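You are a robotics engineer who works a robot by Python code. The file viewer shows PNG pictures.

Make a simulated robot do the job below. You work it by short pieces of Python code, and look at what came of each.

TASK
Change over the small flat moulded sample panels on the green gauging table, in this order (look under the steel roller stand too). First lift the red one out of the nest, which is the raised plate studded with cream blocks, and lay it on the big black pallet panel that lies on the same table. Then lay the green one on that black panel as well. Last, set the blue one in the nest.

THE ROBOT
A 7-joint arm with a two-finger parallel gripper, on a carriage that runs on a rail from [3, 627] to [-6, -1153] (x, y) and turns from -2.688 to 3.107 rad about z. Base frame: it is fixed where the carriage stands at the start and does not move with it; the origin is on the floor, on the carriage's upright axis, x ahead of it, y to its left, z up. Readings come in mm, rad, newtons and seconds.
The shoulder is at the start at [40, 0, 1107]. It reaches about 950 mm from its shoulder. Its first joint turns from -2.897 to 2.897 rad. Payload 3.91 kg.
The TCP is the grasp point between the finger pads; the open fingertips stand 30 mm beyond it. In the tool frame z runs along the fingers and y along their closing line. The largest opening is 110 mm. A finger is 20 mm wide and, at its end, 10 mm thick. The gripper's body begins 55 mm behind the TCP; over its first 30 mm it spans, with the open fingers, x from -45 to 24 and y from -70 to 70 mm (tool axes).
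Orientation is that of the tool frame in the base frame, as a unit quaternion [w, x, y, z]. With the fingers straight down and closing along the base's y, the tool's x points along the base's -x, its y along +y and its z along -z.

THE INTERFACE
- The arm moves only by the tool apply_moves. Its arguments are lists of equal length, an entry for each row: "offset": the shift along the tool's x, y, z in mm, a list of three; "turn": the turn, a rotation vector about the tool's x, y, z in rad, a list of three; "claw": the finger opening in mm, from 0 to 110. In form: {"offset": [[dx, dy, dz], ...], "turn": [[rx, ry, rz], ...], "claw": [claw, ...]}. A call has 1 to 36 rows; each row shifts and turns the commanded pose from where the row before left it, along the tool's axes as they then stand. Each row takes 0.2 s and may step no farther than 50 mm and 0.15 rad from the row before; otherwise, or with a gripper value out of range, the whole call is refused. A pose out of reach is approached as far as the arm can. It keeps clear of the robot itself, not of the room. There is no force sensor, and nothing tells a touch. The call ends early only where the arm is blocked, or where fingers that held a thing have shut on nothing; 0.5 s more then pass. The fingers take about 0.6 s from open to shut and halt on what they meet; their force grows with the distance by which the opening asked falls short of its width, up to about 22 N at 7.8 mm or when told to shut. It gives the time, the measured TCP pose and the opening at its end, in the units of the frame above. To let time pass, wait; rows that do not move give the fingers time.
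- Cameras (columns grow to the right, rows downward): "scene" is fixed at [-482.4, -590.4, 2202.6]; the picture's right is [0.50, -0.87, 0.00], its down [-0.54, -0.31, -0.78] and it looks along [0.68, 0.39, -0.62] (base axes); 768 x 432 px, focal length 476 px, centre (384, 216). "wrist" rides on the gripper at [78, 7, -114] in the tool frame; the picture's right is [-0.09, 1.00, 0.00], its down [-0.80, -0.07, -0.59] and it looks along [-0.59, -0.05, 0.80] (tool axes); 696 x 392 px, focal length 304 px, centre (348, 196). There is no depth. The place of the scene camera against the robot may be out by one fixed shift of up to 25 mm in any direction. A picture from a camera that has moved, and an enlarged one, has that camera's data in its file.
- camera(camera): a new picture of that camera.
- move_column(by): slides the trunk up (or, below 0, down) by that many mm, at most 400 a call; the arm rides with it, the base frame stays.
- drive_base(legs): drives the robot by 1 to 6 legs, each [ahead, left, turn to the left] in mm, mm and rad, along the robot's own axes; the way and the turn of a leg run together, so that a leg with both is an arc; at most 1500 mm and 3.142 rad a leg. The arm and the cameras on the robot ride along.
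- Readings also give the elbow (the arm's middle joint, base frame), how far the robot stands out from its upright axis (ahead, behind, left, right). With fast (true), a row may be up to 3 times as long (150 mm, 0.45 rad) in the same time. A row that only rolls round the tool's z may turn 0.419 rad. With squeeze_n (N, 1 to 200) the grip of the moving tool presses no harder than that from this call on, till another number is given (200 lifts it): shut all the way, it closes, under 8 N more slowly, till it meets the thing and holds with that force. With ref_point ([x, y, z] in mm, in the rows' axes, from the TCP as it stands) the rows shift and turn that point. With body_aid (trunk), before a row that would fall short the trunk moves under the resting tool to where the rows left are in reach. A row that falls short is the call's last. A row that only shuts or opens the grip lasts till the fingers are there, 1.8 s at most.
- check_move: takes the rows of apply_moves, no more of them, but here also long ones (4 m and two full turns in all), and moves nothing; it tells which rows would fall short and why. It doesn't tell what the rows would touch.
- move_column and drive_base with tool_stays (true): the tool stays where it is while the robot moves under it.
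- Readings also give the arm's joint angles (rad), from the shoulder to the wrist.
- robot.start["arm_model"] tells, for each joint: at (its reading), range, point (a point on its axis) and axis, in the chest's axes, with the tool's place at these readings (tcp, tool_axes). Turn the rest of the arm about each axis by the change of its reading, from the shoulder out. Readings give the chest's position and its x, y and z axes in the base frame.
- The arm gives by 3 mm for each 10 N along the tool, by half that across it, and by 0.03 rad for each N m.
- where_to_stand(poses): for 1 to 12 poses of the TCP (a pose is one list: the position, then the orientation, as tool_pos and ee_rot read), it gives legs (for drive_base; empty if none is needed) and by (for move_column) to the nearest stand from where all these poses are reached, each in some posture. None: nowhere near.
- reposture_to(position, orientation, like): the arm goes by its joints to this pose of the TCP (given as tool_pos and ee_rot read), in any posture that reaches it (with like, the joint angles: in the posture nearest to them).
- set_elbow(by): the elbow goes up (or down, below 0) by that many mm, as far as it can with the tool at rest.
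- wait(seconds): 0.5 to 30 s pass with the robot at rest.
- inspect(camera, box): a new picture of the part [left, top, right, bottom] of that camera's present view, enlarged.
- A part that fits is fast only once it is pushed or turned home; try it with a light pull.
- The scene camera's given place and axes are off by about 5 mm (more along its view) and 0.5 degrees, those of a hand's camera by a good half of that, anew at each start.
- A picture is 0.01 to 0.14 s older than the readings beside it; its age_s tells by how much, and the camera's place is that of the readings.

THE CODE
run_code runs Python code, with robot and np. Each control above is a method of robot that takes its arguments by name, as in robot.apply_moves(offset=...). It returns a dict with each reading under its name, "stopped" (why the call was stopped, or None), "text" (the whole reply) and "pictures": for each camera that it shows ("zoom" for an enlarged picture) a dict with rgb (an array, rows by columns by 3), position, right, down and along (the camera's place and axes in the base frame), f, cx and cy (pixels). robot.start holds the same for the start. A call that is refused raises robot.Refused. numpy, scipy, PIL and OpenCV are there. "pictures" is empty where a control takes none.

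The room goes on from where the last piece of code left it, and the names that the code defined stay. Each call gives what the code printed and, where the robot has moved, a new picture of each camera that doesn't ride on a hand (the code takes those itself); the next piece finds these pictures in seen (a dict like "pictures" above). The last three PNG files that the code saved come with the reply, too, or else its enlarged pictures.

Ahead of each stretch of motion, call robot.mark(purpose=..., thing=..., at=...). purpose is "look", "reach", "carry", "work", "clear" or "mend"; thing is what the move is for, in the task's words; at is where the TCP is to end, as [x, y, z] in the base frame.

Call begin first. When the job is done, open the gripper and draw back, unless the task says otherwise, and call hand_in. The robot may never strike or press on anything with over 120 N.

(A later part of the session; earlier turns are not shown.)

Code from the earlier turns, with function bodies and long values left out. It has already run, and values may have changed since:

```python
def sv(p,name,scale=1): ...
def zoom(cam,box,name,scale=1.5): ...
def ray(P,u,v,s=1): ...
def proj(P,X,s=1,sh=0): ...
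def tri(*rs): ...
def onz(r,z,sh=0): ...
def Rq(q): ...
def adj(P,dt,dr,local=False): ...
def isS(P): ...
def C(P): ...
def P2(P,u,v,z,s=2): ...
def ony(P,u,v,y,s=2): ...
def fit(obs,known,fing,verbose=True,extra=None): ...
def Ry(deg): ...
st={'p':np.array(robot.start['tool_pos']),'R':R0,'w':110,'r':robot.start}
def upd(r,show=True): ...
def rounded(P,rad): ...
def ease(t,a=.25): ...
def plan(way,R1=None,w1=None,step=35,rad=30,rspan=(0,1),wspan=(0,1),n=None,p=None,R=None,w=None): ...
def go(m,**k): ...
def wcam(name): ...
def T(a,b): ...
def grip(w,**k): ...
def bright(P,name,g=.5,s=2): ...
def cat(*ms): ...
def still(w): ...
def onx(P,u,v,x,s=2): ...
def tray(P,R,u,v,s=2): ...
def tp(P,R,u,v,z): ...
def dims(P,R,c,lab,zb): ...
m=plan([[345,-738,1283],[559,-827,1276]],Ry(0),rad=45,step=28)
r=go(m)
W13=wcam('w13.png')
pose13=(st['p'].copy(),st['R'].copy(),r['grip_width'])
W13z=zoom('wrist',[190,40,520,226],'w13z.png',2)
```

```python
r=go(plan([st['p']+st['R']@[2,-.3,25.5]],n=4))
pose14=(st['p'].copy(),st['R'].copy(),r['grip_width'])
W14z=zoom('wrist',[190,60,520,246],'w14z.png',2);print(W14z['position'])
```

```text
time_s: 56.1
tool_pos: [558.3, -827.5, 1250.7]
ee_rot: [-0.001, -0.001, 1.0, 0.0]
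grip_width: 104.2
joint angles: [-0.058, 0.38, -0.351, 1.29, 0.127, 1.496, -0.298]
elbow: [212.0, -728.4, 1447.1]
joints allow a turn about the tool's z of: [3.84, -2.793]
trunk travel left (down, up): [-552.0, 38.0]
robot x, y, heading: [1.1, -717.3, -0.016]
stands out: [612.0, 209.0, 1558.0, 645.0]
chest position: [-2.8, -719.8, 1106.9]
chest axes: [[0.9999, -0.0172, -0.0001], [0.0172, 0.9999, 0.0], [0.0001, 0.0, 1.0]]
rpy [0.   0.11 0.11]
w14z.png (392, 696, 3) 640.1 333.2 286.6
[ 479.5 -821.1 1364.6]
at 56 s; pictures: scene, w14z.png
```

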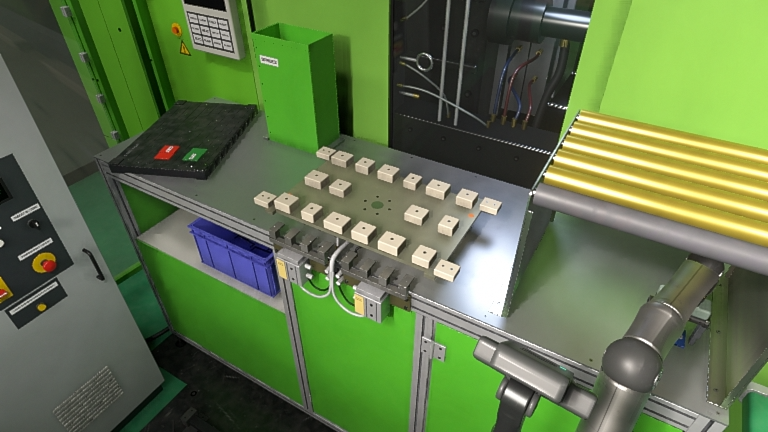

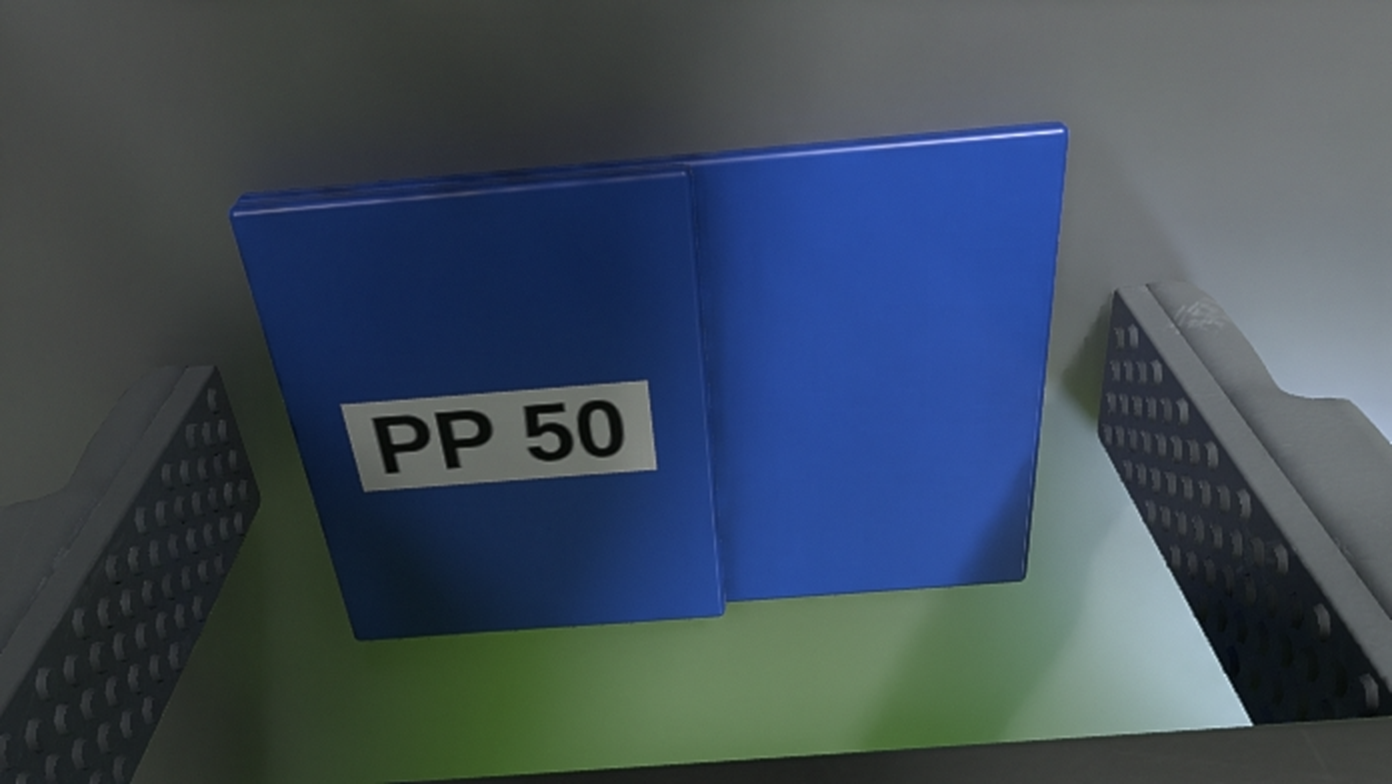

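```python
bc=[(229,214),(356,641),(1026,580),(1069,131)]
for zb in(30,30.5,31):dims(W14z,pose14[1],bc,[(340,404),(363,493),(657,470),(648,380)],zb)
L=np.linalg.norm((tp(W14z,pose14[1],*bc[0],25.2)-tp(W14z,pose14[1],*bc[3],28.2))[:2]);print(L)
if L>89:
    r=grip(77);W15=wcam('w15.png')
```

```text
30 [58.9, 89.15, 58.81, 88.91] [12.39, 36.21, 12.22, 36.16] centre [ 0.4  0.3 25.5] ang -89.7
30.5 [59.12, 89.48, 59.03, 89.25] [12.44, 36.34, 12.27, 36.29] centre [ 0.1  0.2 26. ] ang -89.7
31 [59.35, 89.82, 59.24, 89.58] [12.49, 36.48, 12.32, 36.43] centre [-0.2  0.2 26.5] ang -89.7
89.71397677821739
time_s: 56.9
tool_pos: [558.1, -827.5, 1250.7]
ee_rot: [-0.001, -0.001, 1.0, 0.0]
grip_width: 89.3
joint angles: [-0.058, 0.38, -0.351, 1.29, 0.129, 1.496, -0.298]
elbow: [212.0, -728.4, 1447.1]
joints allow a turn about the tool's z of: [3.84, -2.793]
trunk travel left (down, up): [-552.0, 38.0]
robot x, y, heading: [1.1, -717.3, -0.016]
stands out: [612.0, 209.0, 1558.0, 645.0]
chest position: [-2.9, -719.8, 1106.9]
chest axes: [[0.9999, -0.0172, 0.0], [0.0172, 0.9999, 0.0], [0.0, 0.0, 1.0]]
rpy [0.   0.11 0.11]
at 57 s; pictures: scene, w15.png
```

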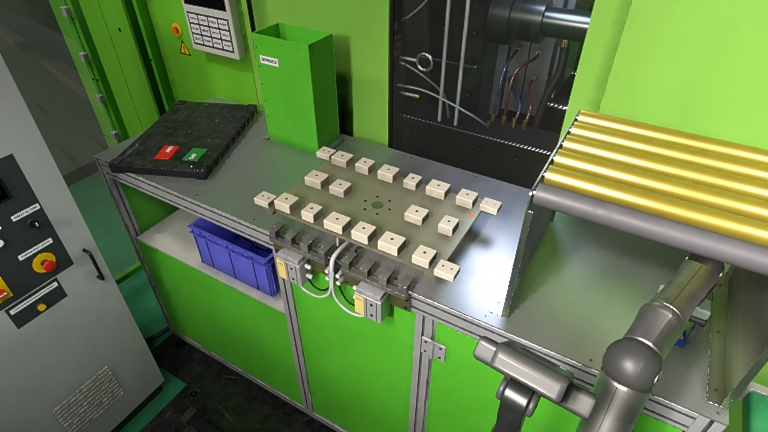

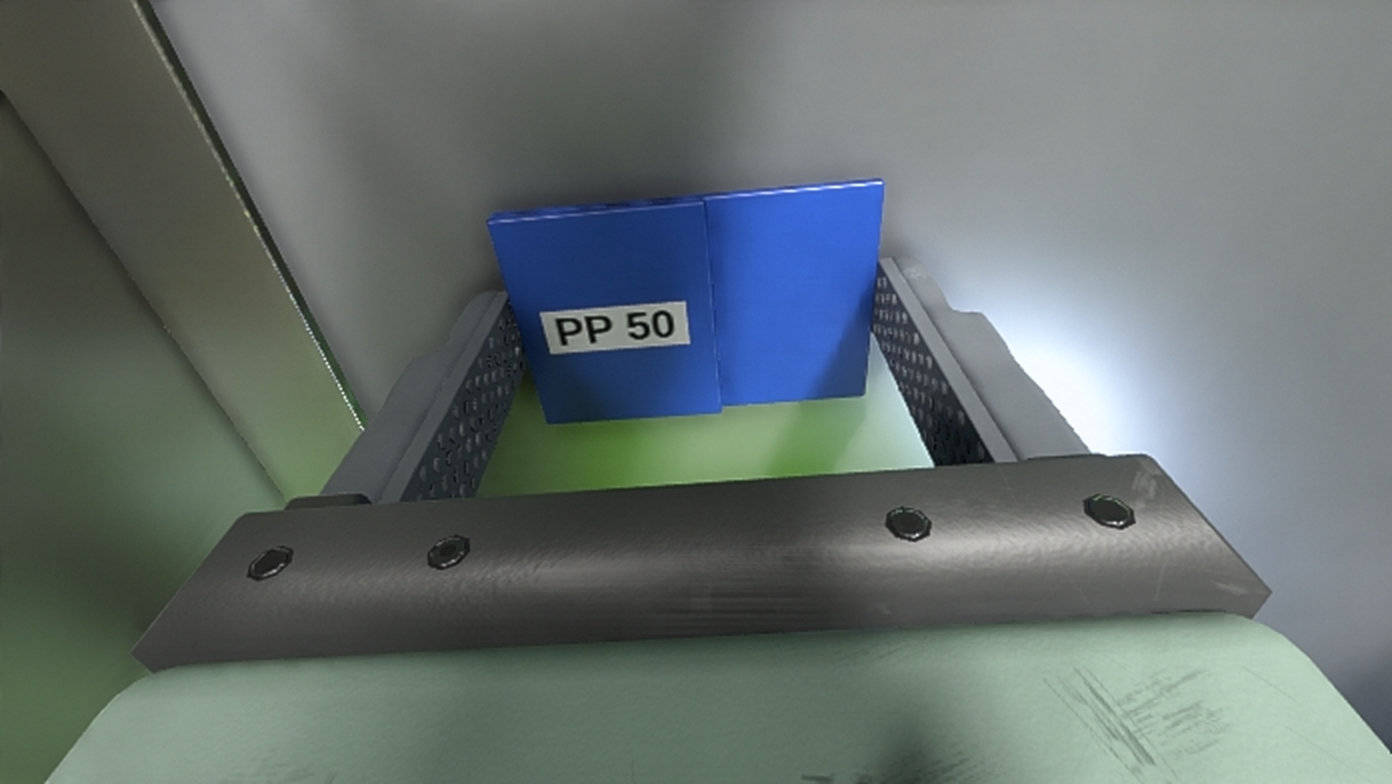

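```python
robot.mark(purpose='carry',thing='blue sample panel',at=[564,-32,1330])
m=plan([[556,-826,1277],[335,-738,1285],[297,-720,1396]],rad=[22,45],step=30)
print(robot.check_move(**m)['text'],plan.poses)
gaps=[round(np.hypot(p[0]-420,p[2]+205-1606)-25-40) for p in plan.poses];print(gaps)
if min(gaps)>40:
    r=go(m);W16=wcam('w16.png')
```

```text
every row is in reach [array([ 558., -827., 1254.]), array([ 556., -826., 1264.]), array([ 546., -822., 1276.]), array([ 524., -813., 1278.]), array([ 497., -803., 1279.]), array([ 471., -792., 1280.]), array([ 444., -781., 1281.]), array([ 417., -771., 1282.]), array([ 391., -760., 1283.]), array([ 364., -750., 1285.]), array([ 340., -740., 1297.]), array([ 324., -733., 1319.]), array([ 314., -728., 1345.]), array([ 307., -725., 1368.]), array([ 301., -722., 1383.]), array([ 298., -721., 1393.]), array([ 297., -720., 1396.])]
[137, 128, 112, 96, 79, 66, 57, 54, 57, 64, 66, 61, 55, 53, 55, 57, 58]
time_s: 60.8
tool_pos: [296.8, -720.1, 1395.8]
ee_rot: [-0.001, -0.001, 1.0, 0.0]
grip_width: 89.3
joint angles: [-0.279, -0.319, -0.168, 1.648, -0.052, 1.81, 0.089]
elbow: [-40.3, -745.6, 1481.5]
joints allow a turn about the tool's z of: [3.142, -3.84]
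trunk travel left (down, up): [-552.0, 38.0]
robot x, y, heading: [1.1, -717.3, -0.016]
stands out: [346.0, 209.0, 1558.0, 645.0]
chest position: [-2.9, -719.8, 1106.6]
chest axes: [[0.9999, -0.0172, 0.0], [0.0172, 0.9999, 0.0], [0.0, 0.0, 1.0]]
rpy [0.   0.11 0.11]
at 61 s; pictures: scene, w16.png
```

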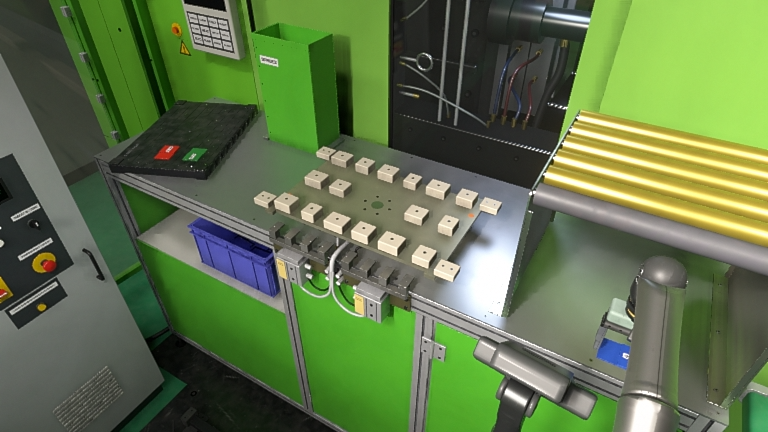

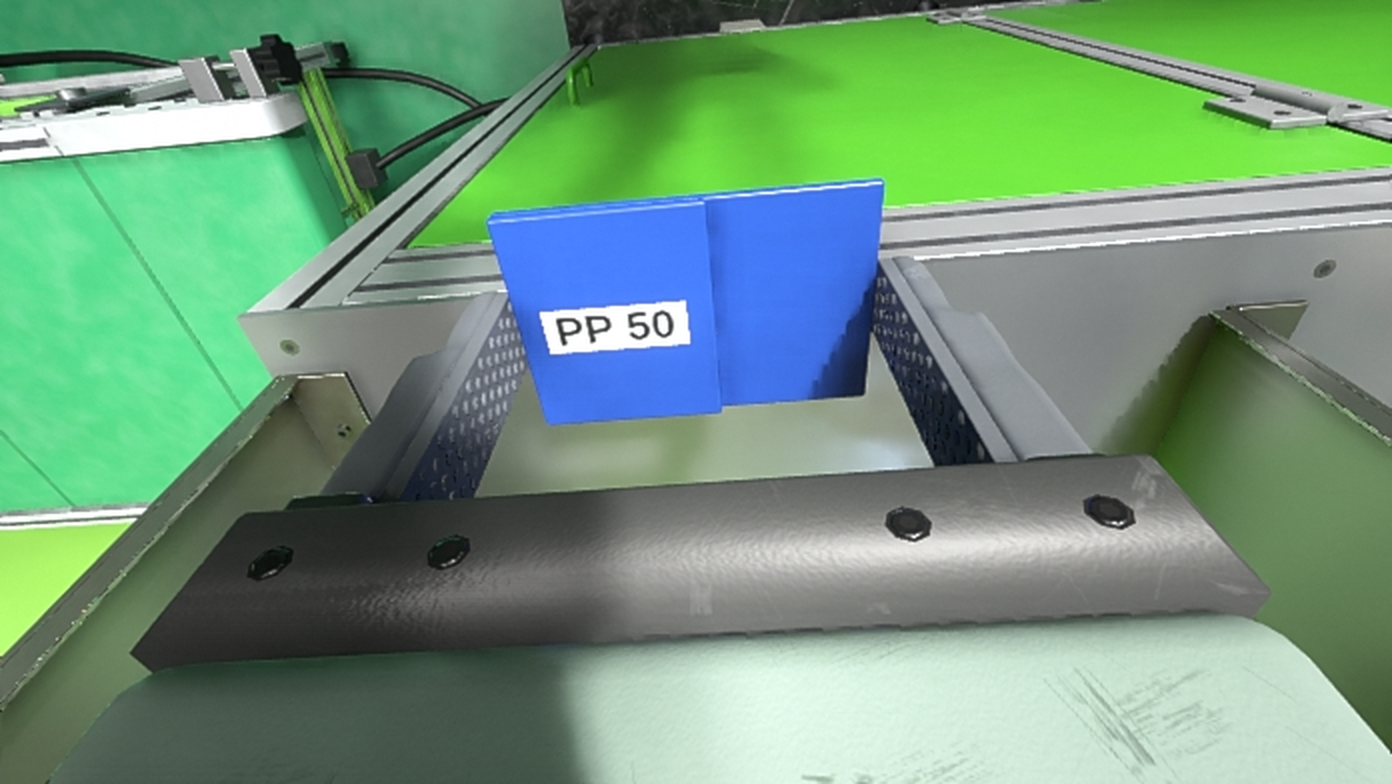

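```python
r=robot.drive_base(legs=[[0,690,0]]);upd(r)
if r['stopped'] is None and r['grip_width']>85:
    m=plan([[563,-30,1392],[564.5,-32,1330.3]],Ry(91),rad=35,rspan=(0,.76),step=30)
    c=robot.check_move(**m)['text'];print(c,plan.poses)
    if c.startswith('every row'):
        r=go(m)
        W17=wcam('w17.png');print(W17['position'])
        W17z=zoom('wrist',[190,60,520,246],'w17z.png',2)
        S17z=zoom('scene',[350,180,446,234],'s17z.png',2)
```

```text
time_s: 64.8
tool_pos: [300.8, -29.7, 1395.9]
ee_rot: [-0.001, 0.0, 1.0, 0.0]
grip_width: 89.3
joint angles: [-0.279, -0.319, -0.168, 1.648, -0.052, 1.81, 0.091]
elbow: [-39.0, -56.8, 1481.1]
trunk travel left (down, up): [-552.0, 38.0]
robot x, y, heading: [0.6, -30.3, -0.025]
stands out: [345.0, 209.0, 867.0, 1336.0]
chest position: [0.3, -29.1, 1106.7]
chest axes: [[0.9998, -0.0188, 0.0], [0.0188, 0.9998, -0.0001], [0.0, 0.0001, 1.0]]
rpy [0.   0.11 0.  ]
every row is in reach [array([ 303.,  -30., 1396.]), array([ 309.,  -30., 1396.]), array([ 319.,  -30., 1396.]), array([ 334.,  -30., 1395.]), array([ 353.,  -30., 1395.]), array([ 373.,  -30., 1395.]), array([ 394.,  -30., 1395.]), array([ 415.,  -30., 1394.]), array([ 436.,  -30., 1394.]), array([ 456.,  -30., 1394.]), array([ 477.,  -30., 1393.]), array([ 498.,  -30., 1393.]), array([ 519.,  -30., 1393.]), array([ 539.,  -30., 1391.]), array([ 557.,  -30., 1381.]), array([ 563.,  -31., 1363.]), array([ 564.,  -31., 1349.]), array([ 564.,  -32., 1339.]), array([ 564.,  -32., 1332.]), array([ 564.,  -32., 1330.])]
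time_s: 69.0
tool_pos: [564.2, -31.3, 1329.4]
ee_rot: [0.0, 0.712, -0.702, 0.0]
grip_width: 89.3
joint angles: [-0.195, 0.38, -0.283, 1.059, 0.106, 1.716, -1.656]
elbow: [213.4, -7.9, 1445.4]
joints allow a turn about the tool's z of: [5.061, -1.396]
trunk travel left (down, up): [-552.0, 38.0]
robot x, y, heading: [0.6, -29.9, -0.025]
stands out: [624.0, 209.0, 867.0, 1336.0]
chest position: [0.3, -28.8, 1106.7]
chest axes: [[0.9998, -0.0188, 0.0], [0.0188, 0.9998, 0.0], [0.0, 0.0, 1.0]]
rpy [ 0.    0.   90.81]
[ 558.7 -110.1 1443.3]
w17z.png (392, 696, 3) 640.1 333.2 286.6
s17z.png (432, 768, 3) 3804.6 272.0 288.0
at 69 s; pictures: scene, w17.png, w17z.png, s17z.png
```

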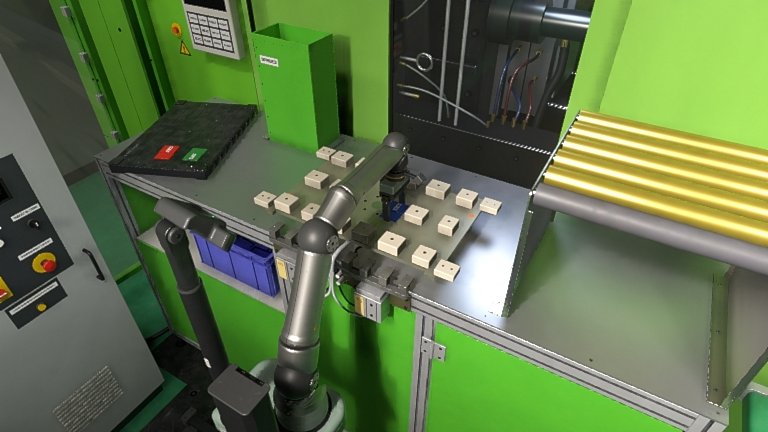

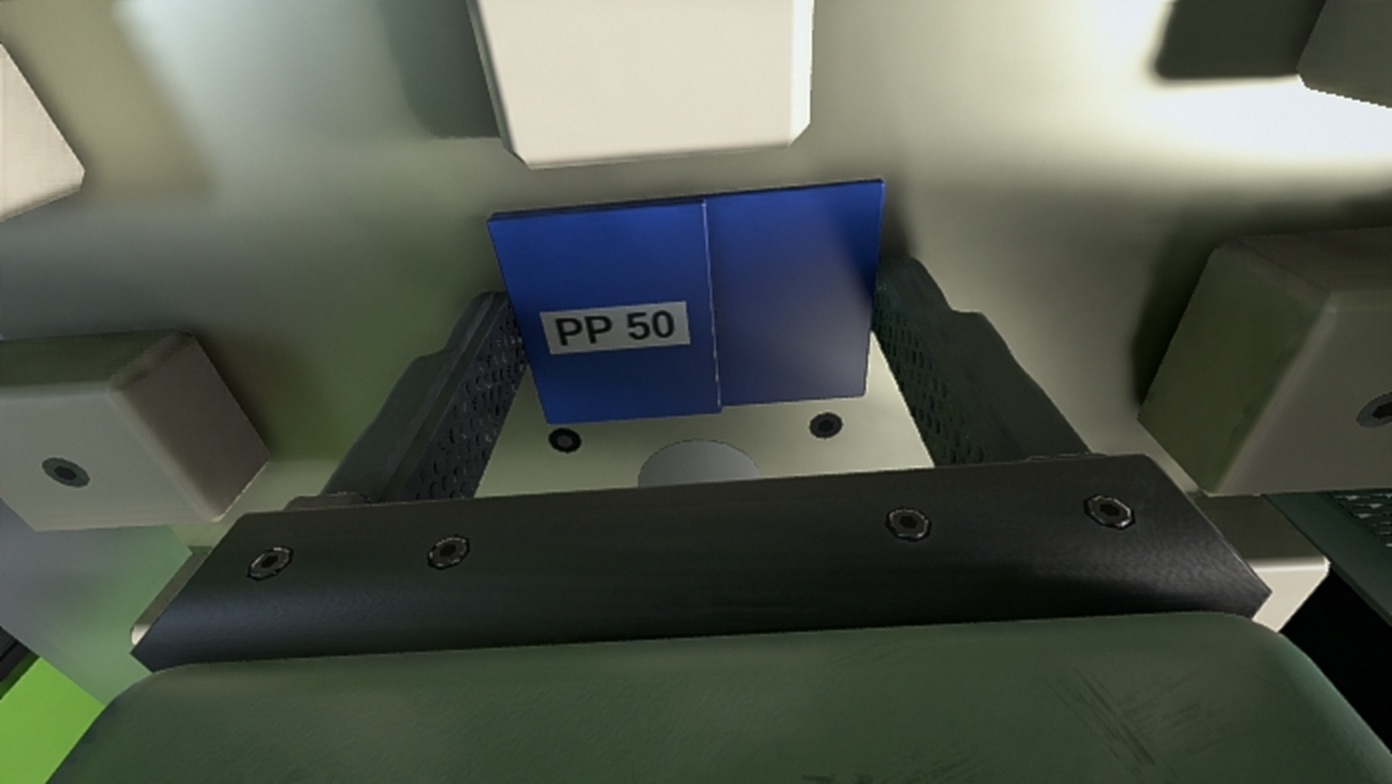

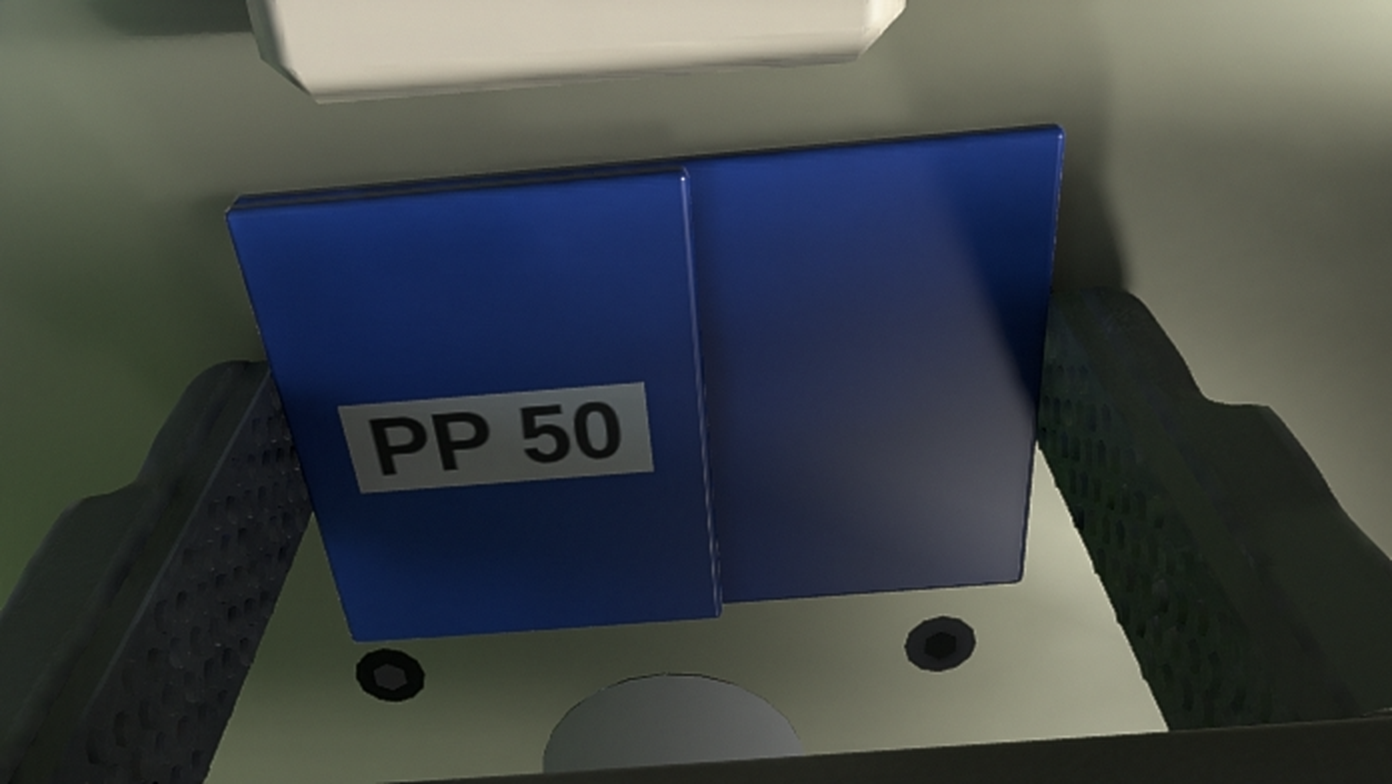

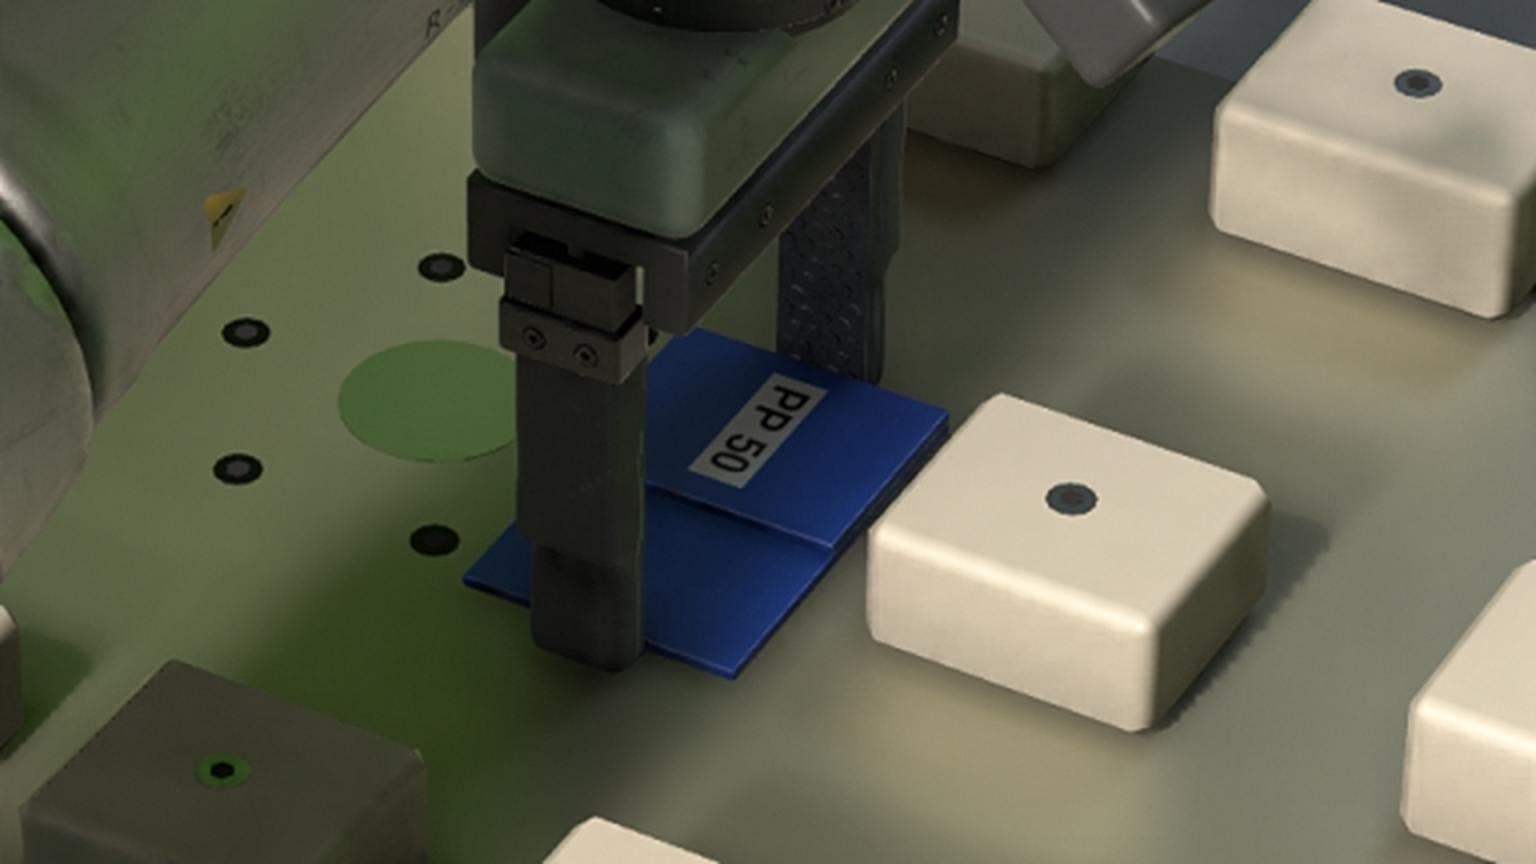

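```python
robot.mark(purpose='clear',thing='blue sample panel',at=[400,-31,1445])
m=cat(still(104),plan([[563,-31,1388],[400,-31,1445]],w=104,w1=110,wspan=(.3,.35),rad=30,step=34))
c=robot.check_move(**m)['text'];print(c,plan.poses)
if c.startswith('every row'):
    r=go(m)
    zoom('scene',[330,170,490,260],'e1.png',1.5)
    zoom('scene',[90,85,282,193],'e2.png',1.5)
```

```text
every row is in reach [array([ 564.,  -31., 1337.]), array([ 564.,  -31., 1359.]), array([ 551.,  -31., 1388.]), array([ 522.,  -31., 1403.]), array([ 490.,  -31., 1413.]), array([ 459.,  -31., 1424.]), array([ 428.,  -31., 1435.]), array([ 407.,  -31., 1443.]), array([ 400.,  -31., 1445.])]
time_s: 71.6
tool_pos: [398.4, -31.4, 1444.7]
ee_rot: [-0.001, 0.712, -0.702, 0.001]
grip_width: 108.1
joint angles: [-0.253, -0.009, -0.236, 1.216, -0.002, 1.934, -1.587]
elbow: [76.1, -34.1, 1488.1]
joints allow a turn about the tool's z of: [4.538, -1.396]
trunk travel left (down, up): [-552.0, 38.0]
robot x, y, heading: [0.6, -29.9, -0.025]
stands out: [467.0, 209.0, 867.0, 1336.0]
chest position: [0.2, -28.8, 1106.7]
chest axes: [[0.9998, -0.0188, 0.0001], [0.0188, 0.9998, 0.0], [-0.0001, 0.0, 1.0]]
rpy [-0.16  0.   90.81]
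e1.png (432, 768, 3) 2282.8 259.2 220.8
e2.png (432, 768, 3) 1902.3 1176.0 524.0
at 72 s; pictures: scene, e1.png, e2.png
```

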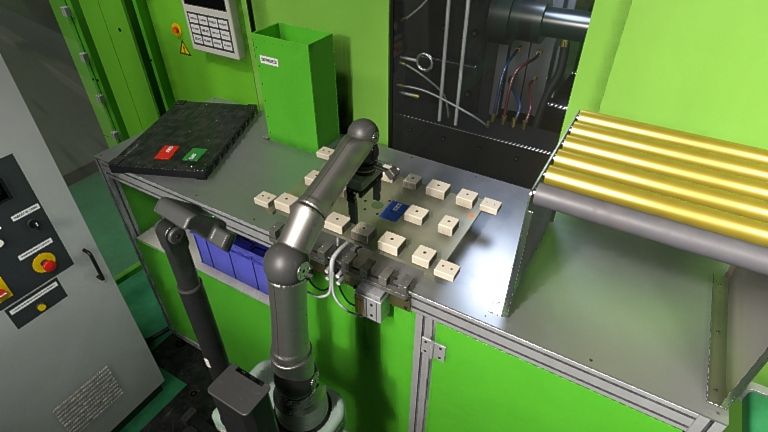

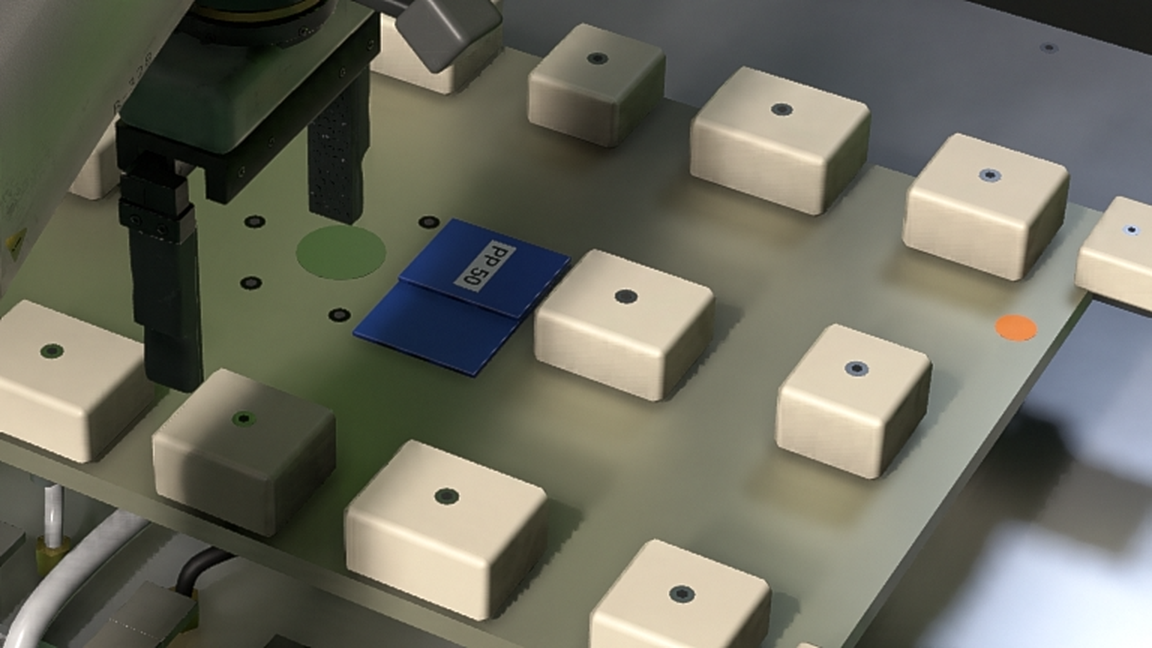

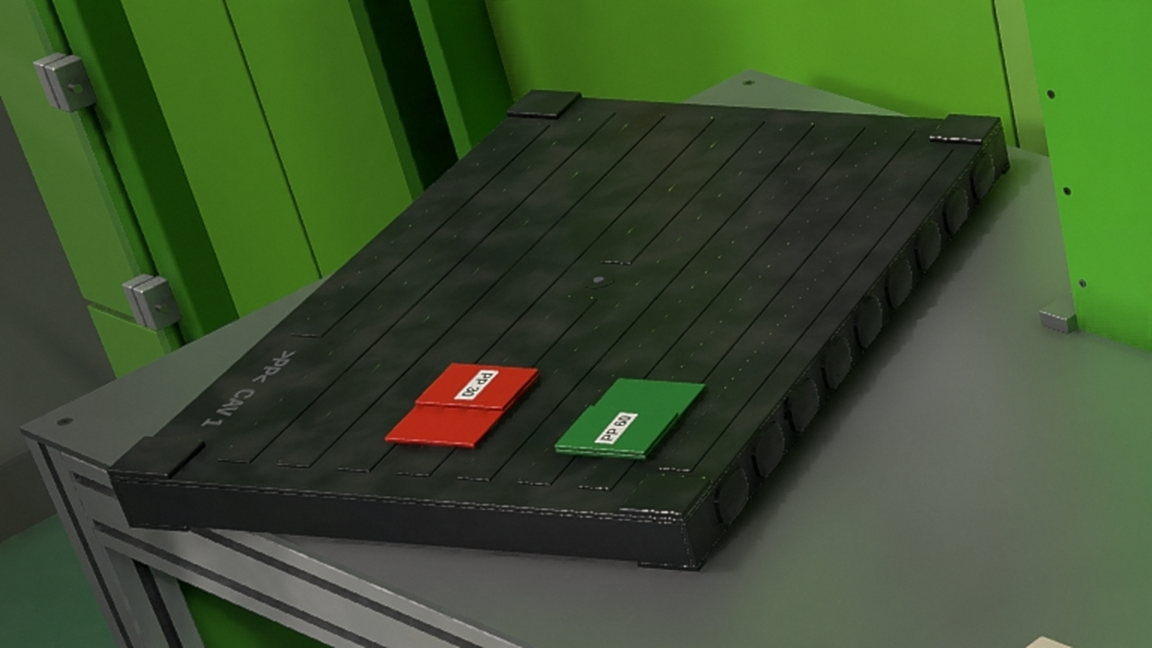

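Request:
hand_in()

```text
Handed in.
```

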